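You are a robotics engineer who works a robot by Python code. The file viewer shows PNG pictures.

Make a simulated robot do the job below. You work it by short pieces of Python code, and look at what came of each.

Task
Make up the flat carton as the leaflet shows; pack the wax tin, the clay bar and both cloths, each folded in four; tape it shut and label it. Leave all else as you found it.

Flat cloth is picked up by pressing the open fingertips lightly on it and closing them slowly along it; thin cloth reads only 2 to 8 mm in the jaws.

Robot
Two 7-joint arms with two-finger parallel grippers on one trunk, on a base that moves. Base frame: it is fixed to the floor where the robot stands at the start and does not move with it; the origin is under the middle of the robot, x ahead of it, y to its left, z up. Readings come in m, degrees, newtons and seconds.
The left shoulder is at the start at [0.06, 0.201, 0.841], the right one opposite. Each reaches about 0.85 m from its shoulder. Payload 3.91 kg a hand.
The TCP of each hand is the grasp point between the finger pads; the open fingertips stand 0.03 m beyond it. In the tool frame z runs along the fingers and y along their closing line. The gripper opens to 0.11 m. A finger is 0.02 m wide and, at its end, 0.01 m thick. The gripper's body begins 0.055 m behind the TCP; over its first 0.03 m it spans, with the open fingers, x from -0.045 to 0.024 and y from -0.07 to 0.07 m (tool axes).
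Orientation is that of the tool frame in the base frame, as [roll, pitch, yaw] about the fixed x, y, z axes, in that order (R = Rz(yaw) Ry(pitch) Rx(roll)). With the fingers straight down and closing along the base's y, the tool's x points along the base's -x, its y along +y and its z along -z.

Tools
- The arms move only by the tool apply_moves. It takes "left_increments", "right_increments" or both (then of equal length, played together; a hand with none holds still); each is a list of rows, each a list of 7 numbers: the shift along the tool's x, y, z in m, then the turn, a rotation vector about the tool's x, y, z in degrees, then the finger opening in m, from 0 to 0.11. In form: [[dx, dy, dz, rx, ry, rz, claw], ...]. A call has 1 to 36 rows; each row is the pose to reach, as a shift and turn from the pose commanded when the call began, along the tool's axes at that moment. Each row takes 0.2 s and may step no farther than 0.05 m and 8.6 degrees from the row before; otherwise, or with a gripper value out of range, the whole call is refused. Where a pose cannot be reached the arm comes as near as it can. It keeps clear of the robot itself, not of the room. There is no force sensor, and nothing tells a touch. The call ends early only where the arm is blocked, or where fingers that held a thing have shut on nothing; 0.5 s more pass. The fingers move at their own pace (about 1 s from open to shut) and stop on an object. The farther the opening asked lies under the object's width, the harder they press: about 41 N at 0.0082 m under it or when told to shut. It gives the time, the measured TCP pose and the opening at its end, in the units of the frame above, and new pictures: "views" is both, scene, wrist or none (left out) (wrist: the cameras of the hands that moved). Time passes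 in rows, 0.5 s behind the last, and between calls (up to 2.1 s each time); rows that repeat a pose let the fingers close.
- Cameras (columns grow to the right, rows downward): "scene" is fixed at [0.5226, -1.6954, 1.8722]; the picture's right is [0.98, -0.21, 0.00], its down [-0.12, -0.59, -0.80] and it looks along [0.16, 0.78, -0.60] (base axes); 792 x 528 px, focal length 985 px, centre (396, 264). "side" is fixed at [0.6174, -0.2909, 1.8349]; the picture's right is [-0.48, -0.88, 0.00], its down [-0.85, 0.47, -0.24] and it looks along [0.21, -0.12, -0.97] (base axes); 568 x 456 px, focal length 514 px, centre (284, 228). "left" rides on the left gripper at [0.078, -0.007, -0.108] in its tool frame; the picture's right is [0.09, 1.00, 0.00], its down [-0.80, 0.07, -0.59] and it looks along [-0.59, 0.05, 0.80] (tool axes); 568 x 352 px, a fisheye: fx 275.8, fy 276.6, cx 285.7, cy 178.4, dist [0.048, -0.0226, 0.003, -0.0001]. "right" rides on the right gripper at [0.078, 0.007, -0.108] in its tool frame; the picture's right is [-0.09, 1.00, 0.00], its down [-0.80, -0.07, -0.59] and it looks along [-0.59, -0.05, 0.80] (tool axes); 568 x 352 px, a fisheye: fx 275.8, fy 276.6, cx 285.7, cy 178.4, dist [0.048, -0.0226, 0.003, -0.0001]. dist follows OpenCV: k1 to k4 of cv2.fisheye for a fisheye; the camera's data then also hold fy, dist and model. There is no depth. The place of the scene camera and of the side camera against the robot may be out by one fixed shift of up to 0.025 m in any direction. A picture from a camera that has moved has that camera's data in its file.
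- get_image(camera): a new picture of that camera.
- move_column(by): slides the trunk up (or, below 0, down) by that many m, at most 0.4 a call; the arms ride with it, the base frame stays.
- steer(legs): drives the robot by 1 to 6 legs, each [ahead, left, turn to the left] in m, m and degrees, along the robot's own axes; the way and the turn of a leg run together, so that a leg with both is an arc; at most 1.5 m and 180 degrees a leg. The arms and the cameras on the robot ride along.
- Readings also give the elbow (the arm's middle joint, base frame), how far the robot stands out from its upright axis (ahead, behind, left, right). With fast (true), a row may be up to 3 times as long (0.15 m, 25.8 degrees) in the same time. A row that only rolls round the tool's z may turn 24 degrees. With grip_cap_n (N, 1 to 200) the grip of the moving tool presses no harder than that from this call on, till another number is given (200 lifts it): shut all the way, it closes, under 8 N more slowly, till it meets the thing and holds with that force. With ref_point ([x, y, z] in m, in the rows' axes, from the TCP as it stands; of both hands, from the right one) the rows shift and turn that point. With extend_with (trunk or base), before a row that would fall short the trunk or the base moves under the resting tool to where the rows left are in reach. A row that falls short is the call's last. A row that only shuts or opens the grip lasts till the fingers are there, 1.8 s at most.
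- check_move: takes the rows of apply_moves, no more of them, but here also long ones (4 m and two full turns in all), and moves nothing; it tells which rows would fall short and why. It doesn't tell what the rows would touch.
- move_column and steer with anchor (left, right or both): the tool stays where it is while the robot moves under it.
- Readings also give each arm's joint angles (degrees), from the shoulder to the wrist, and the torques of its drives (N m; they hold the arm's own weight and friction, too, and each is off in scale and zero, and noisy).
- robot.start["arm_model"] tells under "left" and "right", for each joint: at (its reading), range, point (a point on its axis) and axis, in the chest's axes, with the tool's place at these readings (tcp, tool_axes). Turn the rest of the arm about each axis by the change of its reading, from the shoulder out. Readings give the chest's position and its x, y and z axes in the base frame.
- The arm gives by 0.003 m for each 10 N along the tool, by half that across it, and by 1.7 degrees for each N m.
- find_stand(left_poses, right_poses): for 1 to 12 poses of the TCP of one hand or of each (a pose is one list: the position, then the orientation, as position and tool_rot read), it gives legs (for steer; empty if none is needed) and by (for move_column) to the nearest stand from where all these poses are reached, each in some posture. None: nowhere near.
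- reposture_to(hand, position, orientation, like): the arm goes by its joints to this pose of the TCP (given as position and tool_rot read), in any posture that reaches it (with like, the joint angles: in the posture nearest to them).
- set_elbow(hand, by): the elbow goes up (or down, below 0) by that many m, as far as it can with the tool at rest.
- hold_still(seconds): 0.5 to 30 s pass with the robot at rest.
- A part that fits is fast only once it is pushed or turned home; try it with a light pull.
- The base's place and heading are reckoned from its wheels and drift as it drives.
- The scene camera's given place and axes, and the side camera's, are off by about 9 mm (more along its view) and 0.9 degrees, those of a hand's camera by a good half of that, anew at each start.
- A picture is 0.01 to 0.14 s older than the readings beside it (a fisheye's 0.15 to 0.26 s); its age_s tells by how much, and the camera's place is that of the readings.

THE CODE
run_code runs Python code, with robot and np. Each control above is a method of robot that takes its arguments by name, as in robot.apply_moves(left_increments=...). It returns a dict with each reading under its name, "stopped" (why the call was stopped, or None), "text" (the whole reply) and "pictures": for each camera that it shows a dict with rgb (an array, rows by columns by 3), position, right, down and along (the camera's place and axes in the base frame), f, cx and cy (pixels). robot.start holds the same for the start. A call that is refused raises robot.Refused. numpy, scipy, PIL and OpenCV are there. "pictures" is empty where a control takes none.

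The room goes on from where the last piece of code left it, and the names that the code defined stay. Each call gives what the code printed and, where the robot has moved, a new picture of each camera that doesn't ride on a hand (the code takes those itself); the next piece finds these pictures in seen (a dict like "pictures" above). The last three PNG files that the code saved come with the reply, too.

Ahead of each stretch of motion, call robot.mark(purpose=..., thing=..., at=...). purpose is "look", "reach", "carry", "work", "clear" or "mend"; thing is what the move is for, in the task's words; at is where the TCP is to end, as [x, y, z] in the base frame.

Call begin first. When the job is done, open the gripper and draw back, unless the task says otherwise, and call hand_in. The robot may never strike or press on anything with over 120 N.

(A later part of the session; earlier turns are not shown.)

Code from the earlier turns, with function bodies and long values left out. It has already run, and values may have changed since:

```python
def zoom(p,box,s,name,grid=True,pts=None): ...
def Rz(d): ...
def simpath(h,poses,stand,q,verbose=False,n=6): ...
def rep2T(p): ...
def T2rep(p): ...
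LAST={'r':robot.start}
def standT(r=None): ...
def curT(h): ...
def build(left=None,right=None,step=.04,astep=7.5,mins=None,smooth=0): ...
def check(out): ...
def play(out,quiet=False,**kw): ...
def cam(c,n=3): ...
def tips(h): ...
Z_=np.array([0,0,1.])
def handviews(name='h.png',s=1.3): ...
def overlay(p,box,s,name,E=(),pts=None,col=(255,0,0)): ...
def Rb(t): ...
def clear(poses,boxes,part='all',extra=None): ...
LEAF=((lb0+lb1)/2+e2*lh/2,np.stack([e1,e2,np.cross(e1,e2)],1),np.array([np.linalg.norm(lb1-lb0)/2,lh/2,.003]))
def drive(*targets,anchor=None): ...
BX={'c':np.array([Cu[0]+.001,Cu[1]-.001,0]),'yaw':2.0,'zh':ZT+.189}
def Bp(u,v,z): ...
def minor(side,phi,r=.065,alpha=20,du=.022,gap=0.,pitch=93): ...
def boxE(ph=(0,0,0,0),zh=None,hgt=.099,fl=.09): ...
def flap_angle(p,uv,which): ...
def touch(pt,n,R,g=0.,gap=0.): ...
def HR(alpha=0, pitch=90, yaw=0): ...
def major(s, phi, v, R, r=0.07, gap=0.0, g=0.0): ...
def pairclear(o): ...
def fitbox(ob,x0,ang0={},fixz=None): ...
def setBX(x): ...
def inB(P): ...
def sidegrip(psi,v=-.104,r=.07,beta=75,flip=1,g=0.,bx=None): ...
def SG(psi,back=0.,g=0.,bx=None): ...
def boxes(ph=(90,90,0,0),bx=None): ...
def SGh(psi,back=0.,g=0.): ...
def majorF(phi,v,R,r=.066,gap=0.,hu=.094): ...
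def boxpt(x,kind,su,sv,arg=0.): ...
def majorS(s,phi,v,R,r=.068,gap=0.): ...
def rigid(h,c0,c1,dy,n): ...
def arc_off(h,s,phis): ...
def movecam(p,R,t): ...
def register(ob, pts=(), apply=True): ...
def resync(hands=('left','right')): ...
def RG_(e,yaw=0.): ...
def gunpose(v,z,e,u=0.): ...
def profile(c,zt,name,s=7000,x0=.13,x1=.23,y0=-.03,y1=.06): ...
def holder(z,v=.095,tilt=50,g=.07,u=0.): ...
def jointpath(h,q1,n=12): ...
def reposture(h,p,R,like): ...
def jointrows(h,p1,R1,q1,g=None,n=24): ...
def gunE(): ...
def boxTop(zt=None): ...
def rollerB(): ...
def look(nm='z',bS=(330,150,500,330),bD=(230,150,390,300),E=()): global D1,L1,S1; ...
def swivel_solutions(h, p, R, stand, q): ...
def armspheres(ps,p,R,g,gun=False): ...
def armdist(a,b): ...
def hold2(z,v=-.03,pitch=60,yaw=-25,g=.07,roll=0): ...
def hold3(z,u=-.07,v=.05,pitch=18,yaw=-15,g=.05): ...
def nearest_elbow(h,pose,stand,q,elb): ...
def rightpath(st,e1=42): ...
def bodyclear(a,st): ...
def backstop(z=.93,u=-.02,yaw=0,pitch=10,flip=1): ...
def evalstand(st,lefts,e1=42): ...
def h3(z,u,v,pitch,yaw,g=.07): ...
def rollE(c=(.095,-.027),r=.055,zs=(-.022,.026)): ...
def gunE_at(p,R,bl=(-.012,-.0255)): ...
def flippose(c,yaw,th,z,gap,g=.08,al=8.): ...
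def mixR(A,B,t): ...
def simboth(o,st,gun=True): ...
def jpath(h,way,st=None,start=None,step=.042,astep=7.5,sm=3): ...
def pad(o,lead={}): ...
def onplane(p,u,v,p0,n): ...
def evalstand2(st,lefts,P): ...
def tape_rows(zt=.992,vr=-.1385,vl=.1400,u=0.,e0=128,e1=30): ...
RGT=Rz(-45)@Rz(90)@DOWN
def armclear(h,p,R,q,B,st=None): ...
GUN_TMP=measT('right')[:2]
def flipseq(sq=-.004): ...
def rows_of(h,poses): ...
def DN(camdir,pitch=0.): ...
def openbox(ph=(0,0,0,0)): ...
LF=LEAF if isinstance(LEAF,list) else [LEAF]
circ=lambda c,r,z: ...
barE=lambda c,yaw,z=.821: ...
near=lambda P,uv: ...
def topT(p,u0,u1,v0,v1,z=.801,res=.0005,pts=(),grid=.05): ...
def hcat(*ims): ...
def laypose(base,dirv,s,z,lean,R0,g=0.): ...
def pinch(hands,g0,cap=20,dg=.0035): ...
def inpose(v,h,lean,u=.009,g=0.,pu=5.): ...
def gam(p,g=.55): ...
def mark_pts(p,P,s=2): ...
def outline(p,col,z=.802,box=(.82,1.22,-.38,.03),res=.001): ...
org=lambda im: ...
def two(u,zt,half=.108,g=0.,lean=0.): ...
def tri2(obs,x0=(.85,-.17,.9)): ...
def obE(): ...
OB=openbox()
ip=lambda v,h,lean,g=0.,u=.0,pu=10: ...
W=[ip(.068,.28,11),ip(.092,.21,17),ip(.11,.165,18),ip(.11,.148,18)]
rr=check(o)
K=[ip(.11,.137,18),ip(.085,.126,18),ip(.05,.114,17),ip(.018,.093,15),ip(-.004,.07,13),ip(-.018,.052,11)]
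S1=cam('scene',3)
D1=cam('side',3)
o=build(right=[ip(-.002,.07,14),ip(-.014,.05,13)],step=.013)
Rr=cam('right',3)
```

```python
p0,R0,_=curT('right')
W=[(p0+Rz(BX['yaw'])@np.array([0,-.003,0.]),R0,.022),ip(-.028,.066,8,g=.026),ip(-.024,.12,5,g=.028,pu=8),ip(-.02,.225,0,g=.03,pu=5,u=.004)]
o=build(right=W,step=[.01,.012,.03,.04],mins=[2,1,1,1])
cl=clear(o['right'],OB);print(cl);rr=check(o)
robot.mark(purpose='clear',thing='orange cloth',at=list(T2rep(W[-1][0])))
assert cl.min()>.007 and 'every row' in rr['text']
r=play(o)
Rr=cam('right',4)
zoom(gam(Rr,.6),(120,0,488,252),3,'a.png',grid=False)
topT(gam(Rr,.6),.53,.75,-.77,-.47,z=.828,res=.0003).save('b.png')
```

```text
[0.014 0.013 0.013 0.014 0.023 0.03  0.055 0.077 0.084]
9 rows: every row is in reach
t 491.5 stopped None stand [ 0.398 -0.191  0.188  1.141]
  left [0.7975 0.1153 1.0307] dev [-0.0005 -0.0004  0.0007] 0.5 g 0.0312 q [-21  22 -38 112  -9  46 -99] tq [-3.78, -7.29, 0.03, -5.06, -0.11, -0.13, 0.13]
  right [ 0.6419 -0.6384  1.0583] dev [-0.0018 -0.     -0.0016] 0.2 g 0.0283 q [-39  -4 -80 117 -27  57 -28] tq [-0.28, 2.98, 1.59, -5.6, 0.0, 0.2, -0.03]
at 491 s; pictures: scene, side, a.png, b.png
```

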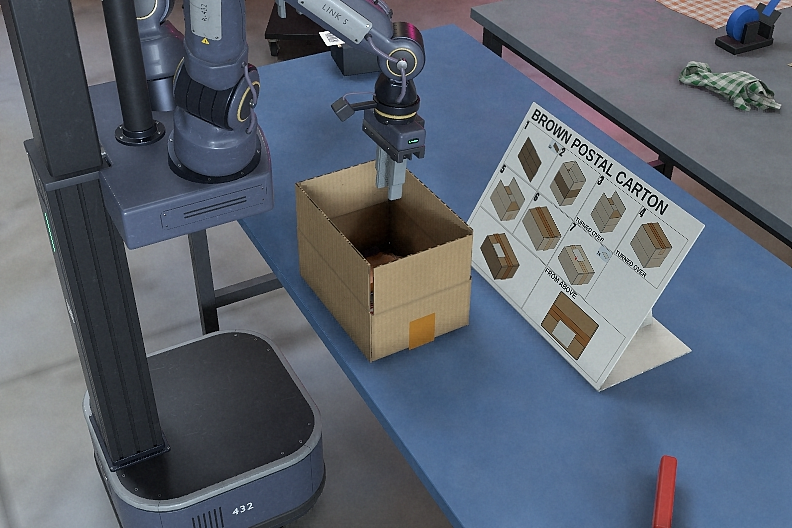

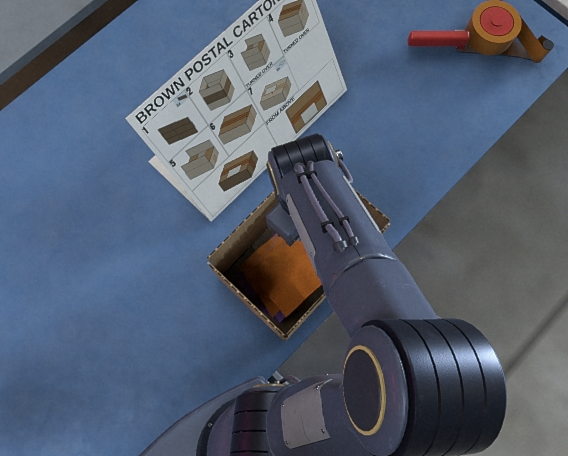

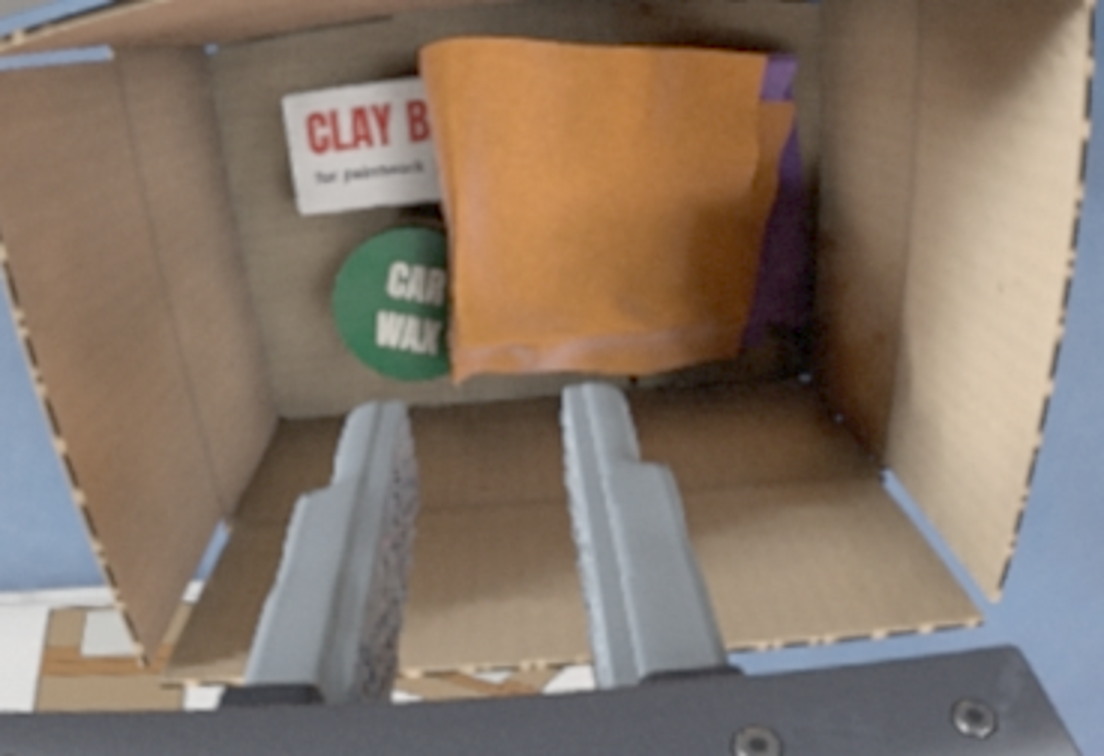

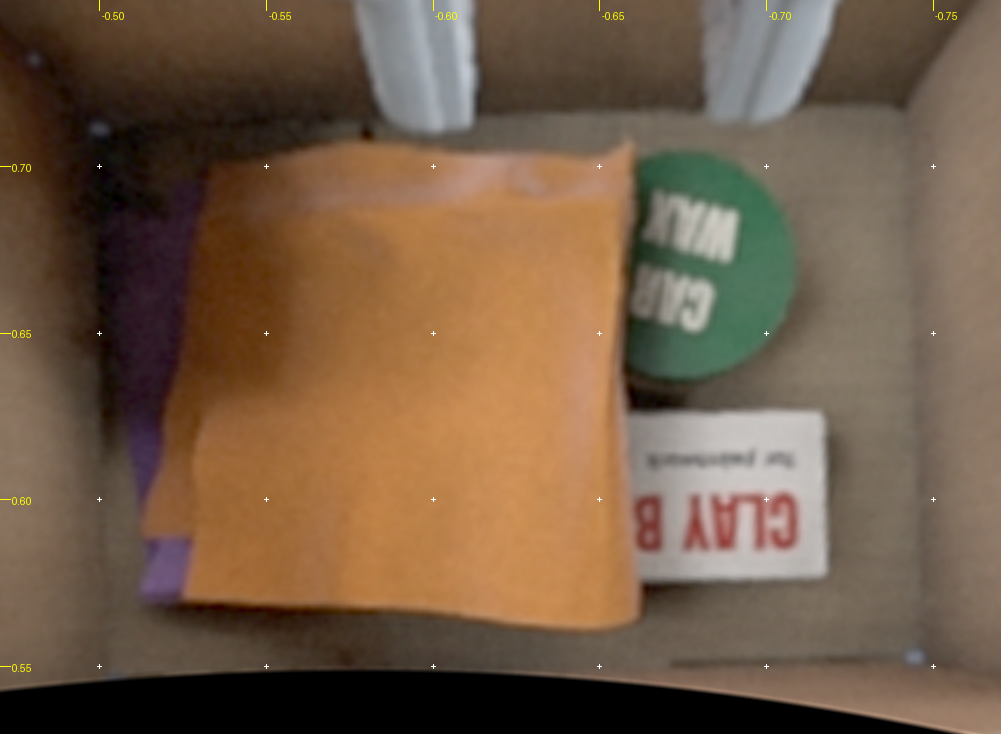

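```python
import linecache
keys=[k for k in linecache.cache if not k.startswith('/')]
print(len(keys),keys[:3],keys[-3:])
CELLS={k:''.join(linecache.cache[k][2]) for k in keys if len(linecache.cache[k])>2}
for i,k in enumerate(keys):
    s=CELLS.get(k,'')
    tags=[t for t in('minor(','majorS(','majorF(','SG(','SGh(','holder(','h3(','tape_rows(','gunpose(','GUN_HOME','GUN_TMP','arc_off(','drive(','column(') if t in s]
    if tags: print(i,k,len(s),tags,'PLAY' if 'play(' in s else '')
```

```text
214 ['code0', 'code1', 'code2'] ['code211', 'code212', 'code213']
10 code10 1808 ['drive(', 'column('] 
34 code34 936 ['drive('] 
36 code36 1329 ['drive(', 'column('] 
37 code37 1057 ['minor('] 
39 code39 47 ['minor('] 
40 code40 966 ['minor('] 
42 code42 1335 ['minor('] 
49 code49 885 ['SG('] 
50 code50 208 ['SG('] 
51 code51 689 ['SG('] 
52 code52 359 ['SG(', 'SGh('] PLAY
53 code53 686 ['majorF('] PLAY
56 code56 324 ['SGh('] 
58 code58 842 ['majorS('] PLAY
60 code60 744 ['arc_off('] 
62 code62 404 ['drive('] 
66 code66 382 ['GUN_HOME'] 
67 code67 1095 ['gunpose('] 
68 code68 197 ['drive('] PLAY
71 code71 1119 ['holder(', 'gunpose('] 
72 code72 773 ['gunpose('] 
76 code76 545 ['holder('] 
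77 code77 649 ['holder(', 'gunpose('] 
78 code78 117 ['gunpose('] 
79 code79 439 ['gunpose('] PLAY
80 code80 1792 ['gunpose('] 
81 code81 973 ['gunpose('] 
85 code85 1424 ['gunpose('] 
86 code86 1326 ['gunpose('] 
87 code87 1023 ['h3('] 
88 code88 238 ['column('] 
89 code89 336 ['h3(', 'gunpose('] PLAY
90 code90 661 ['h3(', 'gunpose('] 
92 code92 490 ['gunpose('] PLAY
95 code95 272 ['GUN_HOME'] 
96 code96 418 ['gunpose('] PLAY
97 code97 717 ['GUN_HOME'] 
98 code98 417 ['gunpose('] PLAY
99 code99 389 ['gunpose('] PLAY
100 code100 1450 ['tape_rows(', 'gunpose('] 
101 code101 379 ['tape_rows(', 'gunpose('] PLAY
102 code102 683 ['tape_rows('] PLAY
103 code103 487 ['gunpose('] PLAY
106 code106 1414 ['h3('] 
107 code107 2179 ['gunpose('] 
108 code108 521 ['drive('] PLAY
111 code111 1455 ['h3(', 'gunpose('] 
112 code112 731 ['drive(', 'column('] PLAY
114 code114 844 ['h3(', 'gunpose('] 
115 code115 1161 ['tape_rows(', 'gunpose('] 
117 code117 403 ['gunpose('] 
119 code119 396 ['tape_rows('] PLAY
120 code120 478 ['tape_rows(', 'gunpose('] PLAY
121 code121 393 ['gunpose('] PLAY
122 code122 590 ['gunpose('] PLAY
124 code124 967 ['h3(', 'gunpose('] 
125 code125 791 ['gunpose(', 'drive(', 'column('] PLAY
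127 code127 412 ['GUN_TMP'] PLAY
128 code128 1490 ['GUN_TMP'] 
139 code139 710 ['drive(', 'column('] 
142 code142 428 ['drive('] PLAY
145 code145 1018 ['drive('] PLAY
165 code165 538 ['drive('] 
213 code213 479 ['minor(', 'majorS(', 'majorF(', 'SG(', 'SGh(', 'holder(', 'h3(', 'tape_rows(', 'gunpose(', 'GUN_HOME', 'GUN_TMP', 'arc_off(', 'drive(', 'column('] PLAY
at 491 s; pictures: none, as the robot has not moved
```

```python
print(BX,LEAF)
zh=BX['zh']
def flapplan():
    zh=BX['zh'];P={}
    P['pre']={h:[(Bp(.015,s*.175,zh+.128),HR(s*12,93),0.),minor(s,0,r=.068,gap=.02)] for h,s in(('left',1),('right',-1))}
    P['min']={h:[minor(s,ph) for ph in list(range(0,111,10))+[118]] for h,s in(('left',1),('right',-1))}
    return P
P=flapplan()
hold=(Bp(.026,0,zh+.026),HR(0,92),.11);Rf=HR(12,85);Rm=HR(-35,85)
Ls=[P['pre']['left'][0],minor(1,0),minor(1,60),minor(1,118),hold,(Bp(.04,.01,zh+.14),HR(5,86),.03),majorF(0,.02,Rf,gap=.018),majorF(90,.02,Rf)]
Rs=[P['pre']['right'][0],minor(-1,0),minor(-1,60),minor(-1,118),minor(-1,98,r=.045,alpha=42),(Bp(-.02,-.19,zh+.125),HR(-45,88),.02),SG(1,.06,.045),SG(1),SGh(30),SGh(62),SGh(55,.085,.03),majorS(-1,36,-.09,Rm),majorS(-1,90,-.09,Rm),(GUN_TMP[0]+Z_*.12,RGT,.055),(GUN_TMP[0],RGT,.055)]
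for st in[(.16,-.70,2,1.14),(.15,-.70,6,1.12)]:
    print(st)
    simpath('left',[w[:2] for w in Ls],st,np.array(LAST['r']['left_joint angles']),True)
    simpath('right',[w[:2] for w in Rs],st,np.array(LAST['r']['right_joint angles']),True)
```

```text
{'c': array([ 0.6365, -0.6185,  0.    ]), 'yaw': 1.5, 'zh': np.float64(0.902934151623771)} (array([ 0.894 , -0.7618,  0.931 ]), array([[ 0.0611,  0.5065, -0.8601],
       [-0.9981,  0.0301, -0.0532],
       [-0.0011,  0.8617,  0.5074]]), array([0.2113, 0.1505, 0.003 ]))
(0.16, -0.7, 2, 1.14)
left [ 0.647 -0.443  1.031] err 0.0000 mar 53 [-23.  41. -43.  89.  21.  62. -24.] elb [ 0.41 -0.48  1.41]
left [ 0.656 -0.465  0.996] err 0.0000 mar 56 [-14.  43. -33.  88.  25.  59. -27.] elb [ 0.44 -0.46  1.39]
left [ 0.658 -0.531  0.966] err 0.0000 mar 61 [-17.  47. -28.  91.  26.  52. -21.] elb [ 0.45 -0.48  1.38]
left [ 0.658 -0.538  0.909] err 0.0000 mar 61 [-12.  54. -23.  91.  26.  45. -23.] elb [ 0.48 -0.47  1.35]
left [ 0.662 -0.618  0.929] err 0.0000 mar 57 [-37.  61. -34.  86.  15.  47.   6.] elb [ 0.45 -0.6   1.36]
left [ 0.676 -0.607  1.043] err 0.0000 mar 62 [-39.  46. -34.  87.  10.  53.   7.] elb [ 0.4  -0.55  1.41]
left [ 0.757 -0.589  1.001] err 0.0000 mar 61 [-23.  56. -25.  70.  15.  54.  -1.] elb [ 0.47 -0.52  1.36]
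left [ 0.661 -0.592  0.94 ] err 0.0000 mar 56 [-24.  50. -22.  96.  15.  33.  -3.] elb [ 0.45 -0.51  1.38]
right [ 0.656 -0.793  1.031] err 0.0000 mar 57 [-36.  45. -41.  91.  23.  58.  -9.] elb [ 0.42 -0.84  1.41]
right [ 0.664 -0.771  0.996] err 0.0000 mar 61 [-27.  47. -30.  91.  28.  53. -13.] elb [ 0.44 -0.86  1.4 ]
right [ 0.662 -0.705  0.966] err 0.0000 mar 64 [-30.  53. -25.  88.  28.  48.  -6.] elb [ 0.46 -0.83  1.38]
right [ 0.662 -0.698  0.909] err 0.0000 mar 58 [-25.  60. -20.  88.  28.  41.  -8.] elb [ 0.49 -0.83  1.34]
right [ 0.663 -0.724  0.928] err 0.0000 mar 61 [ -2.  55.  -2.  91.  36.  43. -29.] elb [ 0.5  -0.95  1.32]
right [ 0.621 -0.809  1.028] err 0.0000 mar 47 [  7.  33.  -1. 105.  35.  49. -32.] elb [ 0.41 -1.01  1.4 ]
right [ 0.553 -0.781  1.006] err 0.0000 mar 35 [  41.   42.   35.  117.   27.   39. -124.] elb [ 0.4  -1.12  1.33]
right [ 0.551 -0.729  0.976] err 0.0000 mar 34 [  42.   55.   44.  118.   11.   26. -110.] elb [ 0.44 -1.13  1.26]
right [ 0.585 -0.728  0.966] err 0.0000 mar 53 [ 33.  61.  37.  99.  10.  50. -83.] elb [ 0.48 -1.1   1.24]
right [ 0.612 -0.728  0.938] err 0.0000 mar 42 [ 27.  74.  30.  78.  15.  73. -61.] elb [ 0.52 -1.06  1.18]
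right [ 0.644 -0.8    0.97 ] err 0.0000 mar 33 [ 32.  68.  32.  72.  12.  82. -64.] elb [ 0.5  -1.09  1.2 ]
right [ 0.575 -0.727  0.994] err 0.0000 mar 35 [  2.  35.  12. 117.  20.  22.  -9.] elb [ 0.42 -0.99  1.4 ]
right [ 0.613 -0.726  0.939] err 0.0000 mar 43 [  5.  47.  12. 109.  18.  20. -13.] elb [ 0.47 -0.99  1.35]
right [ 0.739 -1.219  0.953] err 0.0000 mar 41 [ 31.  57.  -2.  43. -16.  70. -71.] elb [ 0.47 -1.09  1.26]
right [ 0.739 -1.219  0.833] err 0.0000 mar 36 [ 35.  70.  -2.  38. -17.  61. -71.] elb [ 0.49 -1.1   1.19]
(0.15, -0.7, 6, 1.12)
left [ 0.647 -0.443  1.031] err 0.0000 mar 48 [-25.  43. -42.  82.  20.  67. -21.] elb [ 0.4  -0.48  1.38]
left [ 0.656 -0.465  0.996] err 0.0000 mar 51 [-17.  46. -32.  82.  24.  64. -23.] elb [ 0.42 -0.45  1.37]
left [ 0.658 -0.531  0.966] err 0.0000 mar 58 [-20.  49. -26.  84.  23.  57. -17.] elb [ 0.43 -0.48  1.36]
left [ 0.658 -0.538  0.909] err 0.0000 mar 63 [-16.  55. -22.  85.  23.  49. -18.] elb [ 0.45 -0.47  1.33]
left [ 0.662 -0.618  0.929] err 0.0000 mar 56 [-39.  62. -31.  80.  12.  52.   8.] elb [ 0.43 -0.59  1.33]
left [ 0.676 -0.607  1.043] err 0.0000 mar 57 [-40.  48. -30.  79.   8.  58.   9.] elb [ 0.39 -0.54  1.39]
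left [ 0.757 -0.589  1.001] err 0.0000 mar 55 [-24.  59. -22.  61.  12.  60.   2.] elb [ 0.45 -0.52  1.33]
left [ 0.661 -0.592  0.94 ] err 0.0000 mar 62 [-27.  51. -20.  90.  12.  39.   0.] elb [ 0.43 -0.51  1.36]
right [ 0.656 -0.793  1.031] err 0.0000 mar 54 [-35.  42. -44.  91.  23.  61.  -8.] elb [ 0.41 -0.84  1.4 ]
right [ 0.664 -0.771  0.996] err 0.0000 mar 60 [-26.  43. -33.  91.  27.  55. -12.] elb [ 0.44 -0.86  1.39]
right [ 0.662 -0.705  0.966] err 0.0000 mar 63 [-28.  50. -27.  89.  28.  50.  -6.] elb [ 0.45 -0.83  1.37]
right [ 0.662 -0.698  0.909] err 0.0000 mar 62 [-23.  56. -22.  89.  28.  42.  -8.] elb [ 0.48 -0.83  1.34]
right [ 0.663 -0.724  0.928] err 0.0000 mar 60 [ -0.  51.  -5.  92.  38.  45. -29.] elb [ 0.5  -0.94  1.32]
right [ 0.621 -0.809  1.028] err 0.0000 mar 47 [  8.  29.  -5. 105.  36.  52. -31.] elb [ 0.4  -1.    1.39]
right [ 0.553 -0.781  1.006] err 0.0000 mar 34 [  40.   34.   28.  118.   35.   44. -129.] elb [ 0.4  -1.09  1.34]
right [ 0.551 -0.729  0.976] err 0.0000 mar 33 [  44.   48.   42.  119.   22.   29. -117.] elb [ 0.43 -1.11  1.28]
right [ 0.585 -0.728  0.966] err 0.0000 mar 52 [ 35.  55.  35. 100.  16.  51. -86.] elb [ 0.48 -1.09  1.25]
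right [ 0.612 -0.728  0.938] err 0.0000 mar 42 [ 30.  68.  29.  80.  18.  73. -62.] elb [ 0.52 -1.05  1.18]
right [ 0.644 -0.8    0.97 ] err 0.0000 mar 32 [ 36.  64.  32.  74.  14.  83. -64.] elb [ 0.5  -1.08  1.2 ]
right [ 0.575 -0.727  0.994] err 0.0000 mar 34 [  5.  30.  12. 118.  18.  25.  -7.] elb [ 0.41 -0.99  1.39]
right [ 0.613 -0.726  0.939] err 0.0000 mar 42 [  9.  42.  12. 110.  17.  22. -11.] elb [ 0.46 -0.99  1.35]
right [ 0.739 -1.219  0.953] err 0.0000 mar 40 [ 36.  54.  -0.  42. -17.  72. -71.] elb [ 0.47 -1.09  1.25]
right [ 0.739 -1.219  0.833] err 0.0000 mar 38 [ 39.  66.  -1.  40. -17.  62. -72.] elb [ 0.49 -1.1   1.18]
at 491 s; pictures: none, as the robot has not moved
```

```python
robot.mark(purpose='reach',thing='short top flaps',at=list(T2rep(minor(-1,0)[0])))
r=drive((.27,-.215,.5),(.16,-.70,2))
resync()
S1=cam('scene',4);D1=cam('side',4);L1=cam('left',3);Rr=cam('right',3)
E0=boxE((0,0,0,0))
overlay(D1,(190,130,410,360),4.5,'a.png',E0,pts=np.vstack([tips('left'),tips('right')]))
overlay(S1,(260,100,560,400),3.4,'b.png',E0,pts=np.vstack([tips('left'),tips('right')]))
overlay(L1,(0,0,568,352),2,'c.png',E0)
```

```text
t 495.6 stopped None stand [ 0.163 -0.689  1.288  1.141]
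  left [ 0.5584 -0.3782  1.0309] dev [ 0.0013 -0.0039  0.0009] 0.5 g 0.0312 q [-21  22 -38 112  -9  46 -99] tq [-3.84, -6.8, 0.0, -5.03, -0.11, -0.13, 0.12]
  right [ 0.4179 -1.1347  1.0586] dev [ 0.0004 -0.0035 -0.0013] 0.3 g 0.0283 q [-39  -4 -80 117 -27  57 -28] tq [-0.54, 2.91, 1.78, -5.44, -0.06, 0.16, 0.0]
at 496 s; pictures: scene, side, a.png, b.png, c.png
```

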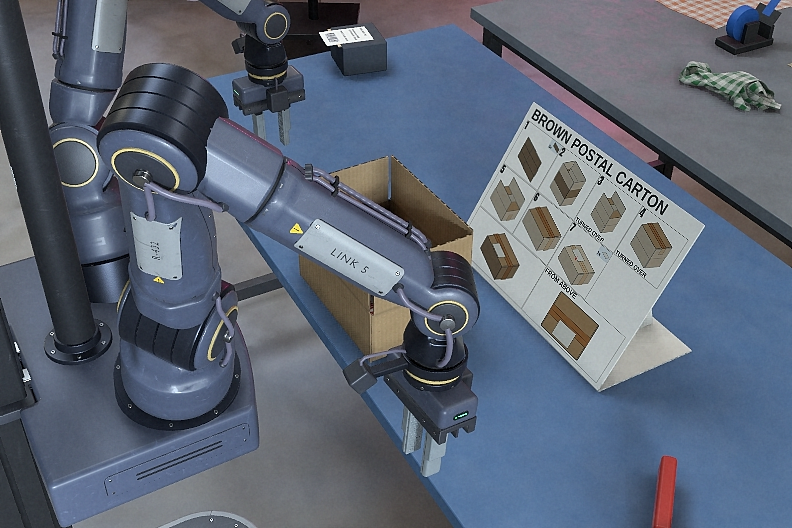

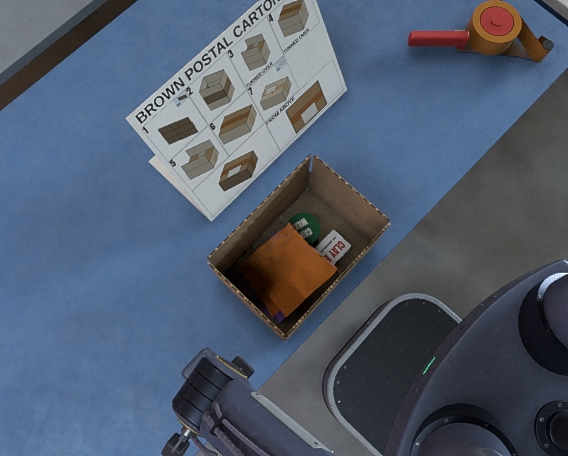

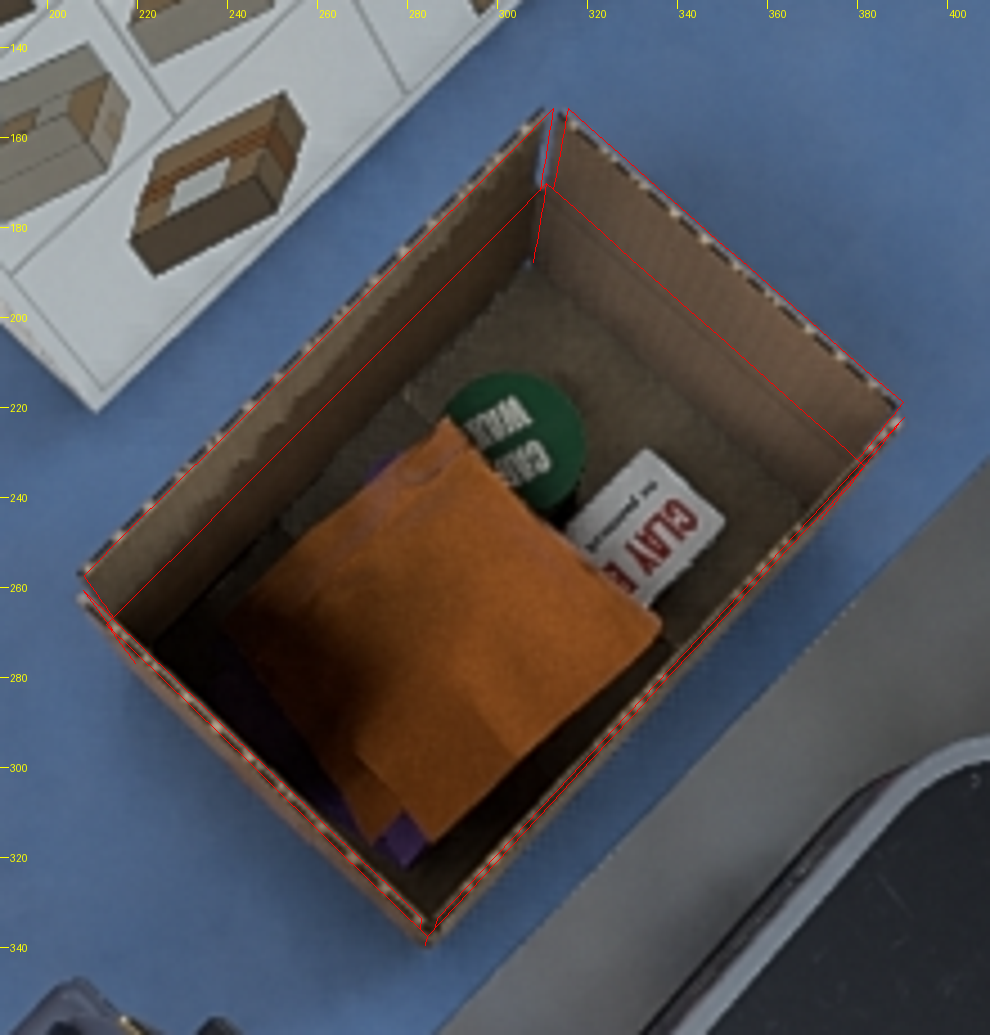

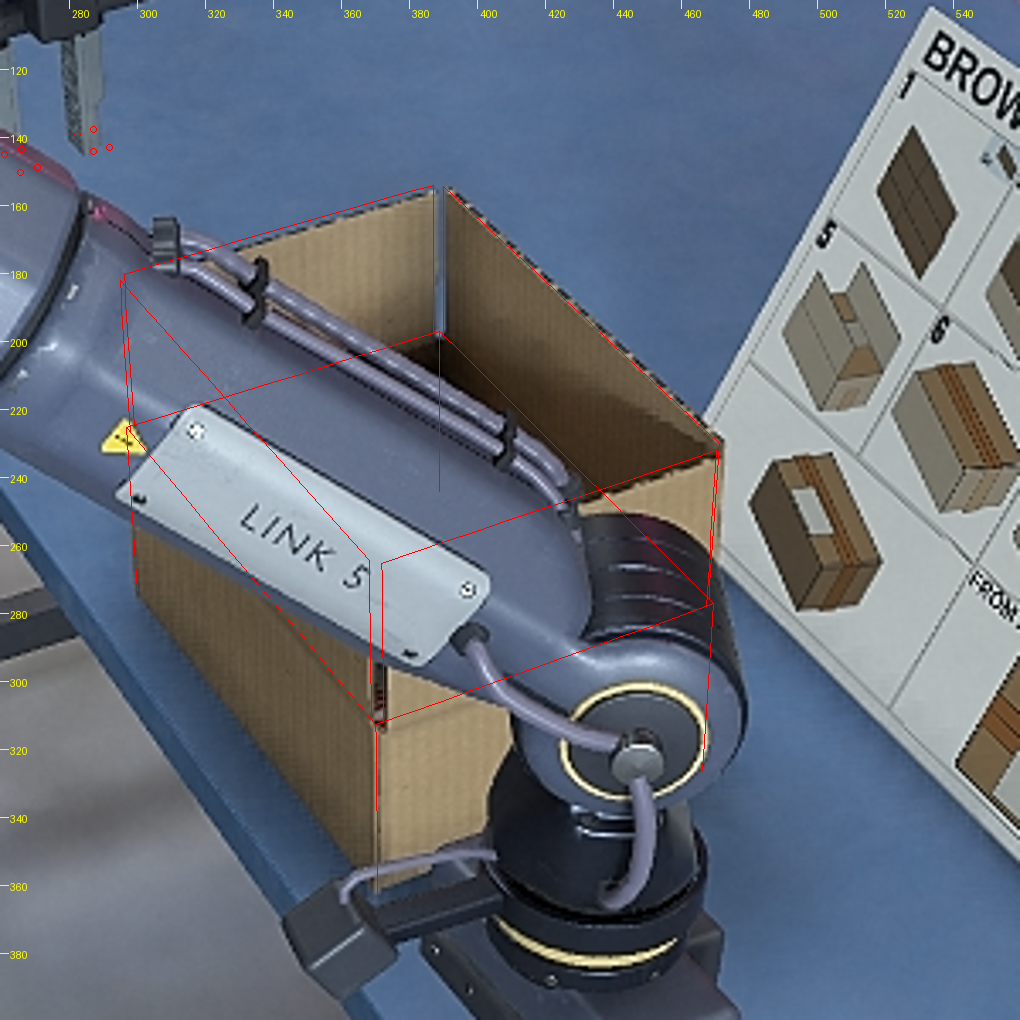

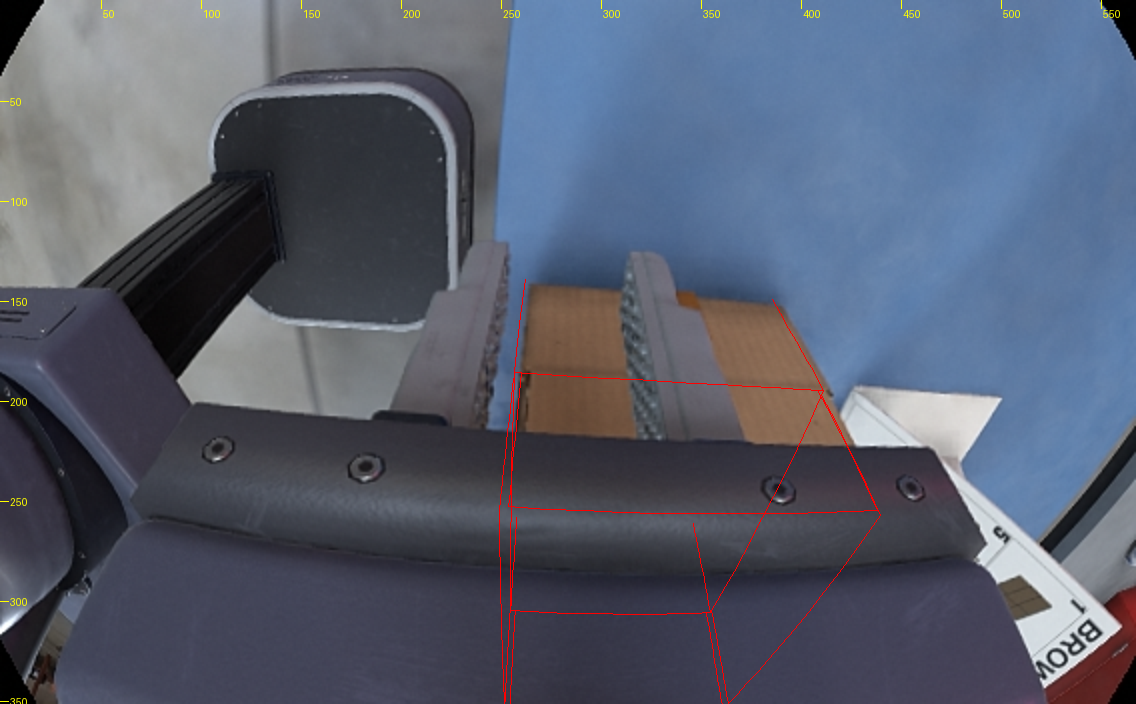

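```python
P=flapplan()
WL=[(np.array([.60,-.40,1.04]),mixR(curT('left')[1],HR(12,93),.5),.015),P['pre']['left'][0]]
WR=[(np.array([.57,-.95,1.06]),mixR(curT('right')[1],HR(-12,93),.6),.015),P['pre']['right'][0]]
o=build(left=WL,right=WR,step=.04,astep=8,smooth=2)
rr=check(o);simboth(o,standT(),gun=False);print(clear(o['right'],OB+LF).min(),clear(o['left'],OB+LF).min())
assert 'every row' in rr['text']
robot.mark(purpose='reach',thing='short top flaps',at=list(T2rep(P['pre']['right'][1][0])))
r=play(o)
L1=cam('left',3);Rr=cam('right',3)
overlay(L1,(0,0,568,352),2.2,'a.png',E0);overlay(Rr,(0,0,568,352),2.2,'b.png',E0)
print(rep2T(np.array(r['left_elbow'])),rep2T(np.array(r['right_elbow'])))
```

```text
12 rows: every row is in reach
left err 0.0000 mar 43 [[-21.0, 24.0, -38.0, 109.0, -7.0, 48.0, -92.0], [-21.0, 28.0, -38.0, 103.0, -1.0, 53.0, -73.0], [-21.0, 32.0, -39.0, 98.0, 6.0, 58.0, -54.0], [-21.0, 36.0, -40.0, 93.0, 13.0, 60.0, -34.0]] [-22.  39. -40.  91.  18.  60. -21.]
right err 0.0000 mar 36 [[-37.0, 7.0, -78.0, 116.0, -12.0, 54.0, -35.0], [-35.0, 18.0, -63.0, 113.0, 1.0, 56.0, -27.0], [-34.0, 28.0, -51.0, 106.0, 11.0, 57.0, -19.0], [-34.0, 37.0, -42.0, 98.0, 17.0, 57.0, -12.0]] [-34.  43. -37.  92.  20.  57.  -8.]
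arms [0.273, 0.273, 0.273, 0.273, 0.273, 0.273, 0.273, 0.273, 0.273, 0.273, 0.254, 0.225]
0.028 0.028
t 499.3 stopped None stand [ 0.163 -0.689  1.288  1.141]
  left [ 0.6453 -0.4413  1.0309] dev [-0.0016  0.0018 -0.    ] 0.2 g 0.0008 q [-26  40 -48  92  23  61 -25] tq [-5.05, -10.88, -1.3, -5.34, 0.09, 0.03, 0.08]
  right [ 0.6547 -0.7927  1.0323] dev [-0.0014  0.0003  0.0014] 0.2 g 0.0 q [-38  44 -42  93  24  58 -10] tq [-4.3, -12.44, -0.86, -5.85, 0.14, 0.21, -0.01]
[ 0.4151 -0.4858  1.417 ] [ 0.4124 -0.8327  1.419 ]
at 499 s; pictures: scene, side, a.png, b.png
```

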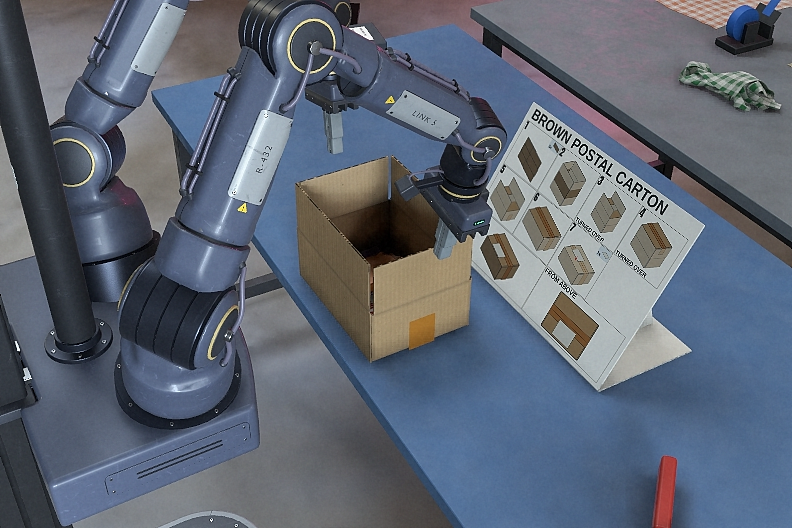

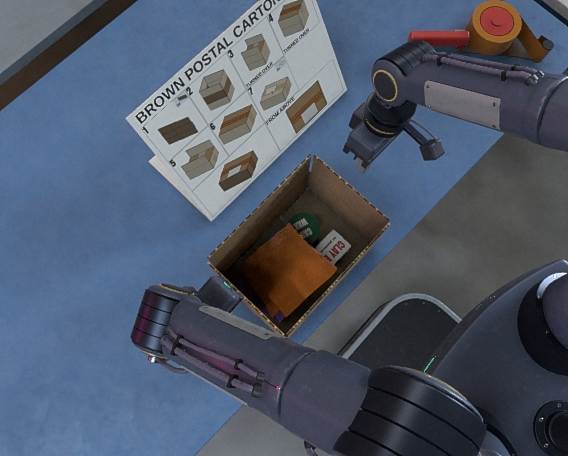

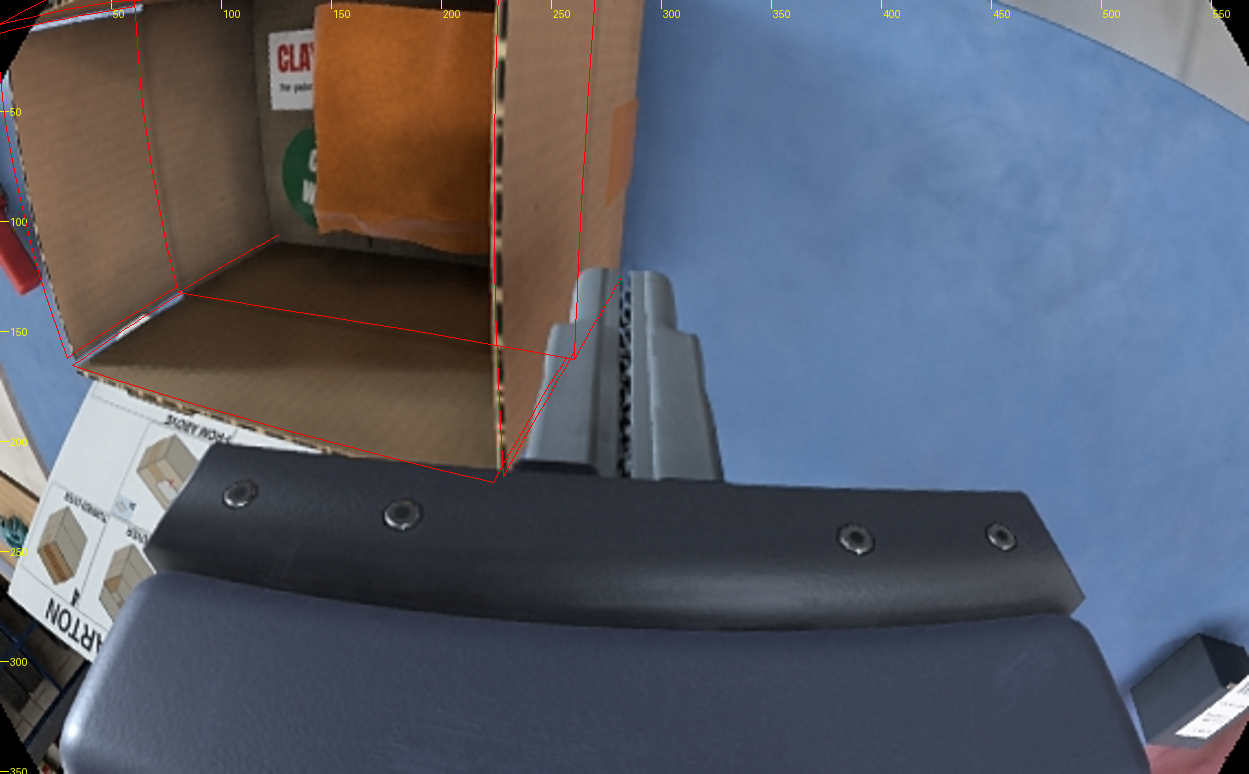

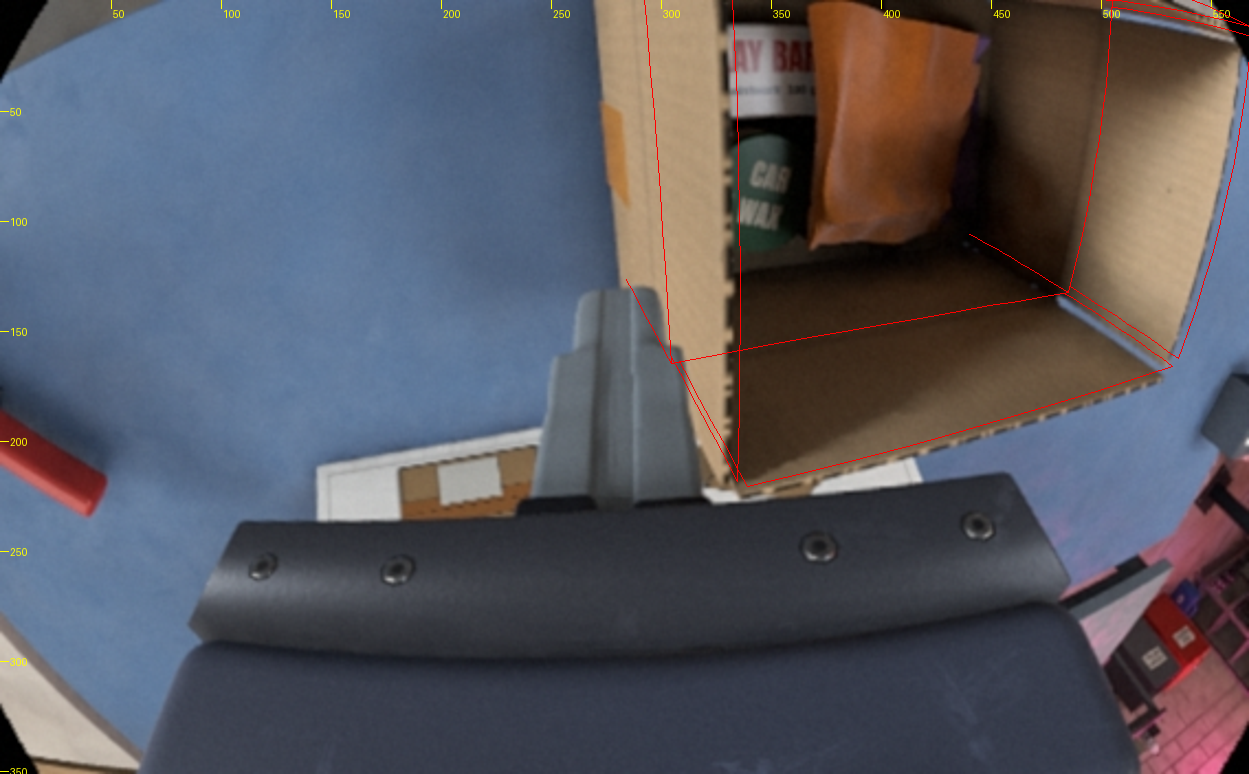

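```python
ob=[(L1,Bp(.0915,-.128,.993),(35.5,169.5)),(Rr,Bp(.0915,.128,.993),(528.5,172)),(Rr,Bp(.0915,-.128,.993),(337,225.5)),(Rr,Bp(.09,.13,.903),(481,136)),(L1,Bp(.09,-.13,.903),(83,135))]
register(ob);resync()
L1=cam('left',2);Rr=cam('right',2);D1=cam('side',3)
print(tri2([(L1,(145,105)),(Rr,(368,112.5)),(D1,(288.5,222.5))],(.7,-.65,.84)))
print(tri2([(Rr,(443,16)),(D1,(285,316))],(.58,-.53,.83)))
print(tri2([(Rr,(368,1.5)),(L1,(144,2.5)),(D1,(336,268))],(.58,-.65,.83)))
P=flapplan()
o=build(left=P['pre']['left'][1:]+P['min']['left'],right=P['pre']['right'][1:]+P['min']['right'],step=.025,mins=[2,2]+[1]*12)
rr=check(o);print(pairclear(o));WALLS=[OB[4],OB[5],OB[6],OB[7]]
print(clear(o['left'],WALLS),clear(o['right'],WALLS))
```

```text
drift [-0.0046  0.0003] 0.6085371298362591 [-2.   0.   1.4  0.   0.3  0.8  2.   1.  -1.7  0.2  0.4]
(array([ 0.6934, -0.6547,  0.8594]), array([ 0.6,  0.7,  0.3, -0.2,  1.4, -0.4]))
(array([ 0.5722, -0.5218,  0.8213]), array([-0. ,  0.3,  0.4,  0.3]))
(array([ 0.5649, -0.6565,  0.8508]), array([ 0.3, -0.3,  0.4,  1. ,  1.4,  0.2]))
16 rows: every row is in reach
[0.243 0.251 0.231 0.211 0.186 0.162 0.138 0.115 0.096 0.079 0.068 0.062 0.059 0.058 0.061 0.065]
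[0.072 0.063 0.059 0.057 0.057 0.057 0.055 0.046 0.035 0.025 0.018 0.016 0.016 0.016 0.015 0.015] [0.07  0.063 0.059 0.057 0.057 0.057 0.055 0.046 0.035 0.025 0.018 0.016 0.016 0.016 0.015 0.015]
at 499 s; pictures: scene, side
```

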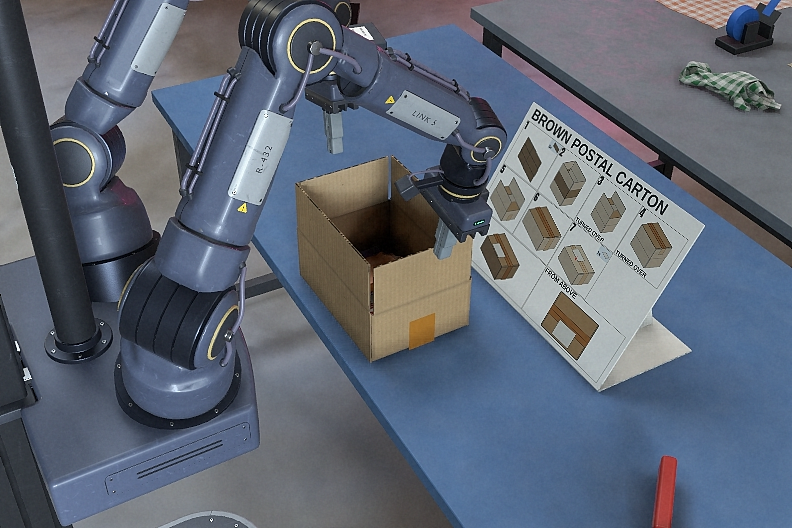

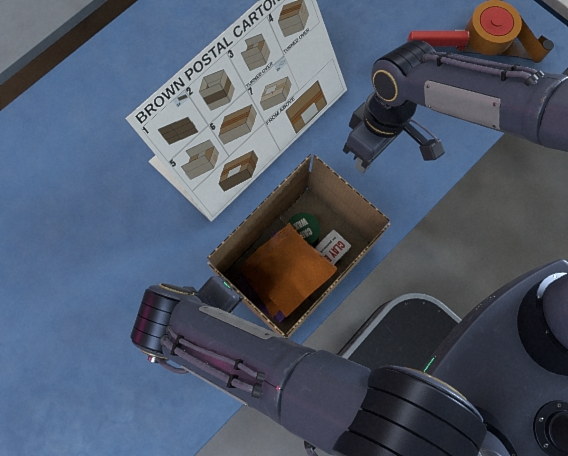

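```python
robot.mark(purpose='work',thing='short top flaps',at=list(T2rep(P['min']['left'][-1][0])))
r=play(o)
zh=BX['zh']
def lhold(s,g,gl):   # s: 0 = leaning on the left flap, 1 = upright in the middle
    al=20*(1-min(1,s*1.3));R=HR(al,93-s);z=zh-.012+.008*min(1,s*3)
    tipL=Bp(.022+.004*s,.066-.006*s,z)     # left fingertip
    return (tipL-R[:,1]*np.sign(R[1,1])*(g/2+.005)-R[:,2]*.03,R,gl)
gs=[0,0,.012,.028,.044,.06,.076,.092,.104,.11]
WL=[minor(1,108,r=.066)]+[lhold(g/.11,g,gs[min(i+1,9)]) for i,g in enumerate(gs)][1:]
WR=[minor(-1,112,r=.058,alpha=26),minor(-1,108,r=.05,alpha=34),minor(-1,104,r=.046,alpha=40),minor(-1,103,r=.045,alpha=42)]
o=pad({'left':WL,'right':WR});o=build(left=o['left'],right=o['right'],step=.03,astep=8)
rr=check(o);print(pairclear(o));print(clear(o['left'],WALLS),clear(o['right'],WALLS));print(inB(o['left'][-1][0]))
L1,Rr=handviews('h.png')
```

```text
t 502.8 stopped None stand [ 0.159 -0.694  1.897  1.141]
  left [ 0.6574 -0.538   0.9111] dev [-0.0006 -0.0002  0.0026] 0.3 g 0.0005 q [-20  56 -33  92  38  48 -30] tq [-5.27, -11.83, -0.66, -3.26, 0.08, 0.0, 0.09]
  right [ 0.6614 -0.6971  0.9105] dev [-0.0008  0.0009  0.002 ] 0.3 g 0.0 q [-30  61 -28  89  39  43 -15] tq [-5.02, -14.8, -0.27, -4.88, 0.22, -0.08, 0.02]
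10 rows: every row is in reach
[0.077 0.094 0.098 0.088 0.073 0.058 0.039 0.023 0.016 0.013]
[0.015 0.015 0.016 0.016 0.015 0.015 0.015 0.014 0.014 0.014] [0.015 0.016 0.016 0.016 0.016 0.016 0.016 0.016 0.016 0.016]
[0.027 0.    0.026]
at 503 s; pictures: scene, side, h.png
```

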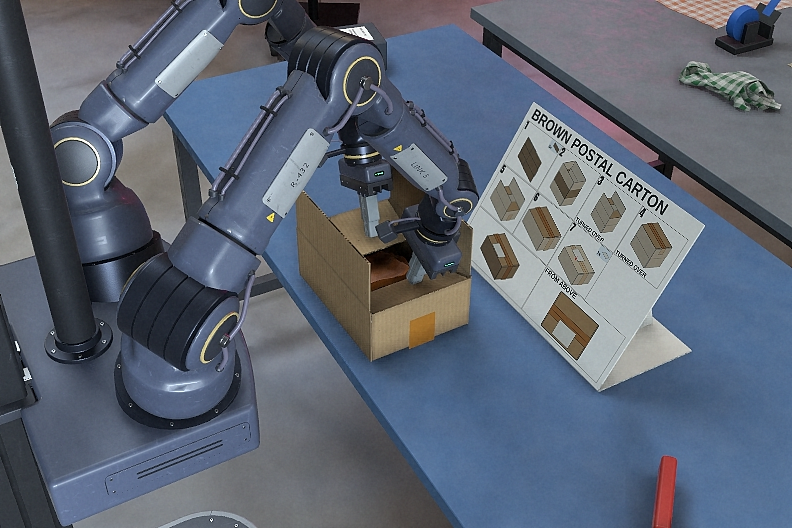

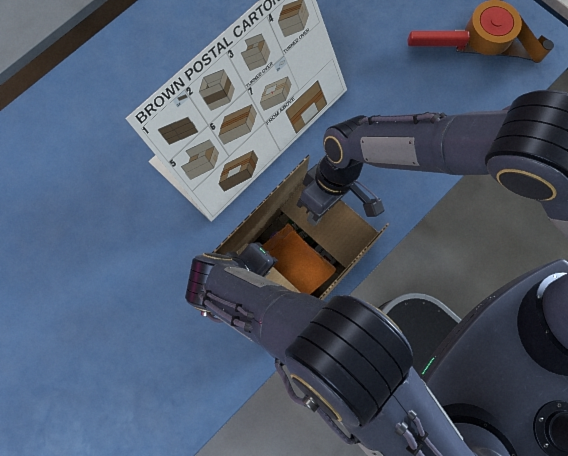

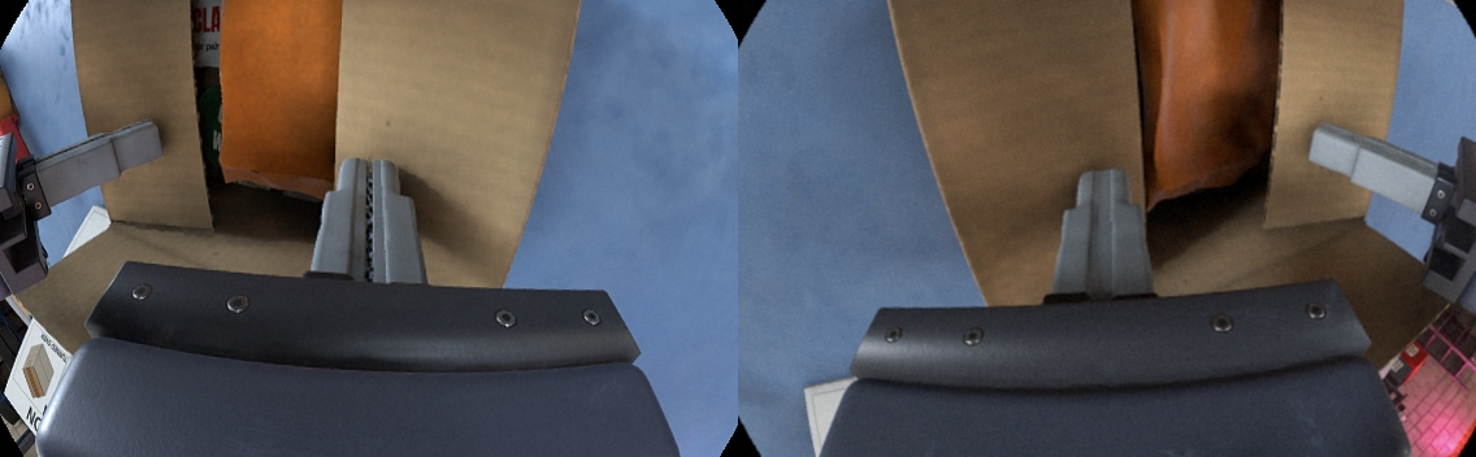

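```python
WR=[minor(-1,112,r=.058,alpha=27),minor(-1,108,r=.05,alpha=35),minor(-1,104,r=.046,alpha=42),minor(-1,103,r=.044,alpha=45)]
o=pad({'left':WL,'right':WR});o=build(left=o['left'],right=o['right'],step=.03,astep=8.4)
print(pairclear(o));rr=check(o);assert 'every row' in rr['text']
robot.mark(purpose='work',thing='short top flaps',at=list(T2rep(o['left'][-1][0])))
r=play(o)
L1,Rr=handviews('h.png')
pR_,RR_,_=curT('right');R1_=SG(1)[1]
Rw=[(Bp(.018,-.16,zh+.06),RR_,0.),(Bp(-.03,-.195,zh+.10),mixR(RR_,R1_,.5),.025),SG(1,.06,.045)]
o=build(right=Rw,step=.03,astep=8,smooth=1);rr=check(o);print(pairclear(o));print(clear(o['right'],openbox((92,92,0,0))+LF))
simboth(o,standT());
```

```text
[0.079 0.096 0.102 0.094 0.076 0.059 0.04  0.024 0.016 0.014]
10 rows: every row is in reach
t 505.1 stopped None stand [ 0.159 -0.694  1.897  1.14 ]
  left [ 0.6629 -0.6182  0.9315] dev [-0.0007 -0.0004  0.0026] 0.3 g 0.1097 q [-44  66 -45  87  29  50  -3] tq [-5.5, -13.74, -1.73, -4.25, 0.28, -0.06, 0.04]
  right [ 0.6622 -0.7248  0.9252] dev [-0.0007  0.0006  0.0012] 0.3 g 0.0 q [ -8  56 -14  91  51  50 -41] tq [-4.63, -14.84, 0.74, -3.78, 0.2, 0.06, -0.01]
15 rows: every row is in reach
[0.026 0.044 0.058 0.064 0.068 0.073 0.079 0.088 0.096 0.099 0.096 0.091 0.087 0.086 0.086]
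[0.005 0.017 0.031 0.041 0.049 0.057 0.064 0.057 0.051 0.042 0.031 0.02  0.014 0.011 0.019]
right err 0.0000 mar 36 [[-6.0, 54.0, -14.0, 91.0, 49.0, 52.0, -40.0], [-1.0, 47.0, -12.0, 95.0, 44.0, 54.0, -47.0], [8.0, 41.0, -4.0, 102.0, 42.0, 52.0, -71.0], [19.0, 37.0, 6.0, 107.0, 39.0, 50.0, -94.0], [30.0, 38.0, 19.0, 113.0, 37.0, 45.0, -116.0]] [  38.   40.   30.  116.   31.   42. -128.]
at 505 s; pictures: scene, side, h.png
```

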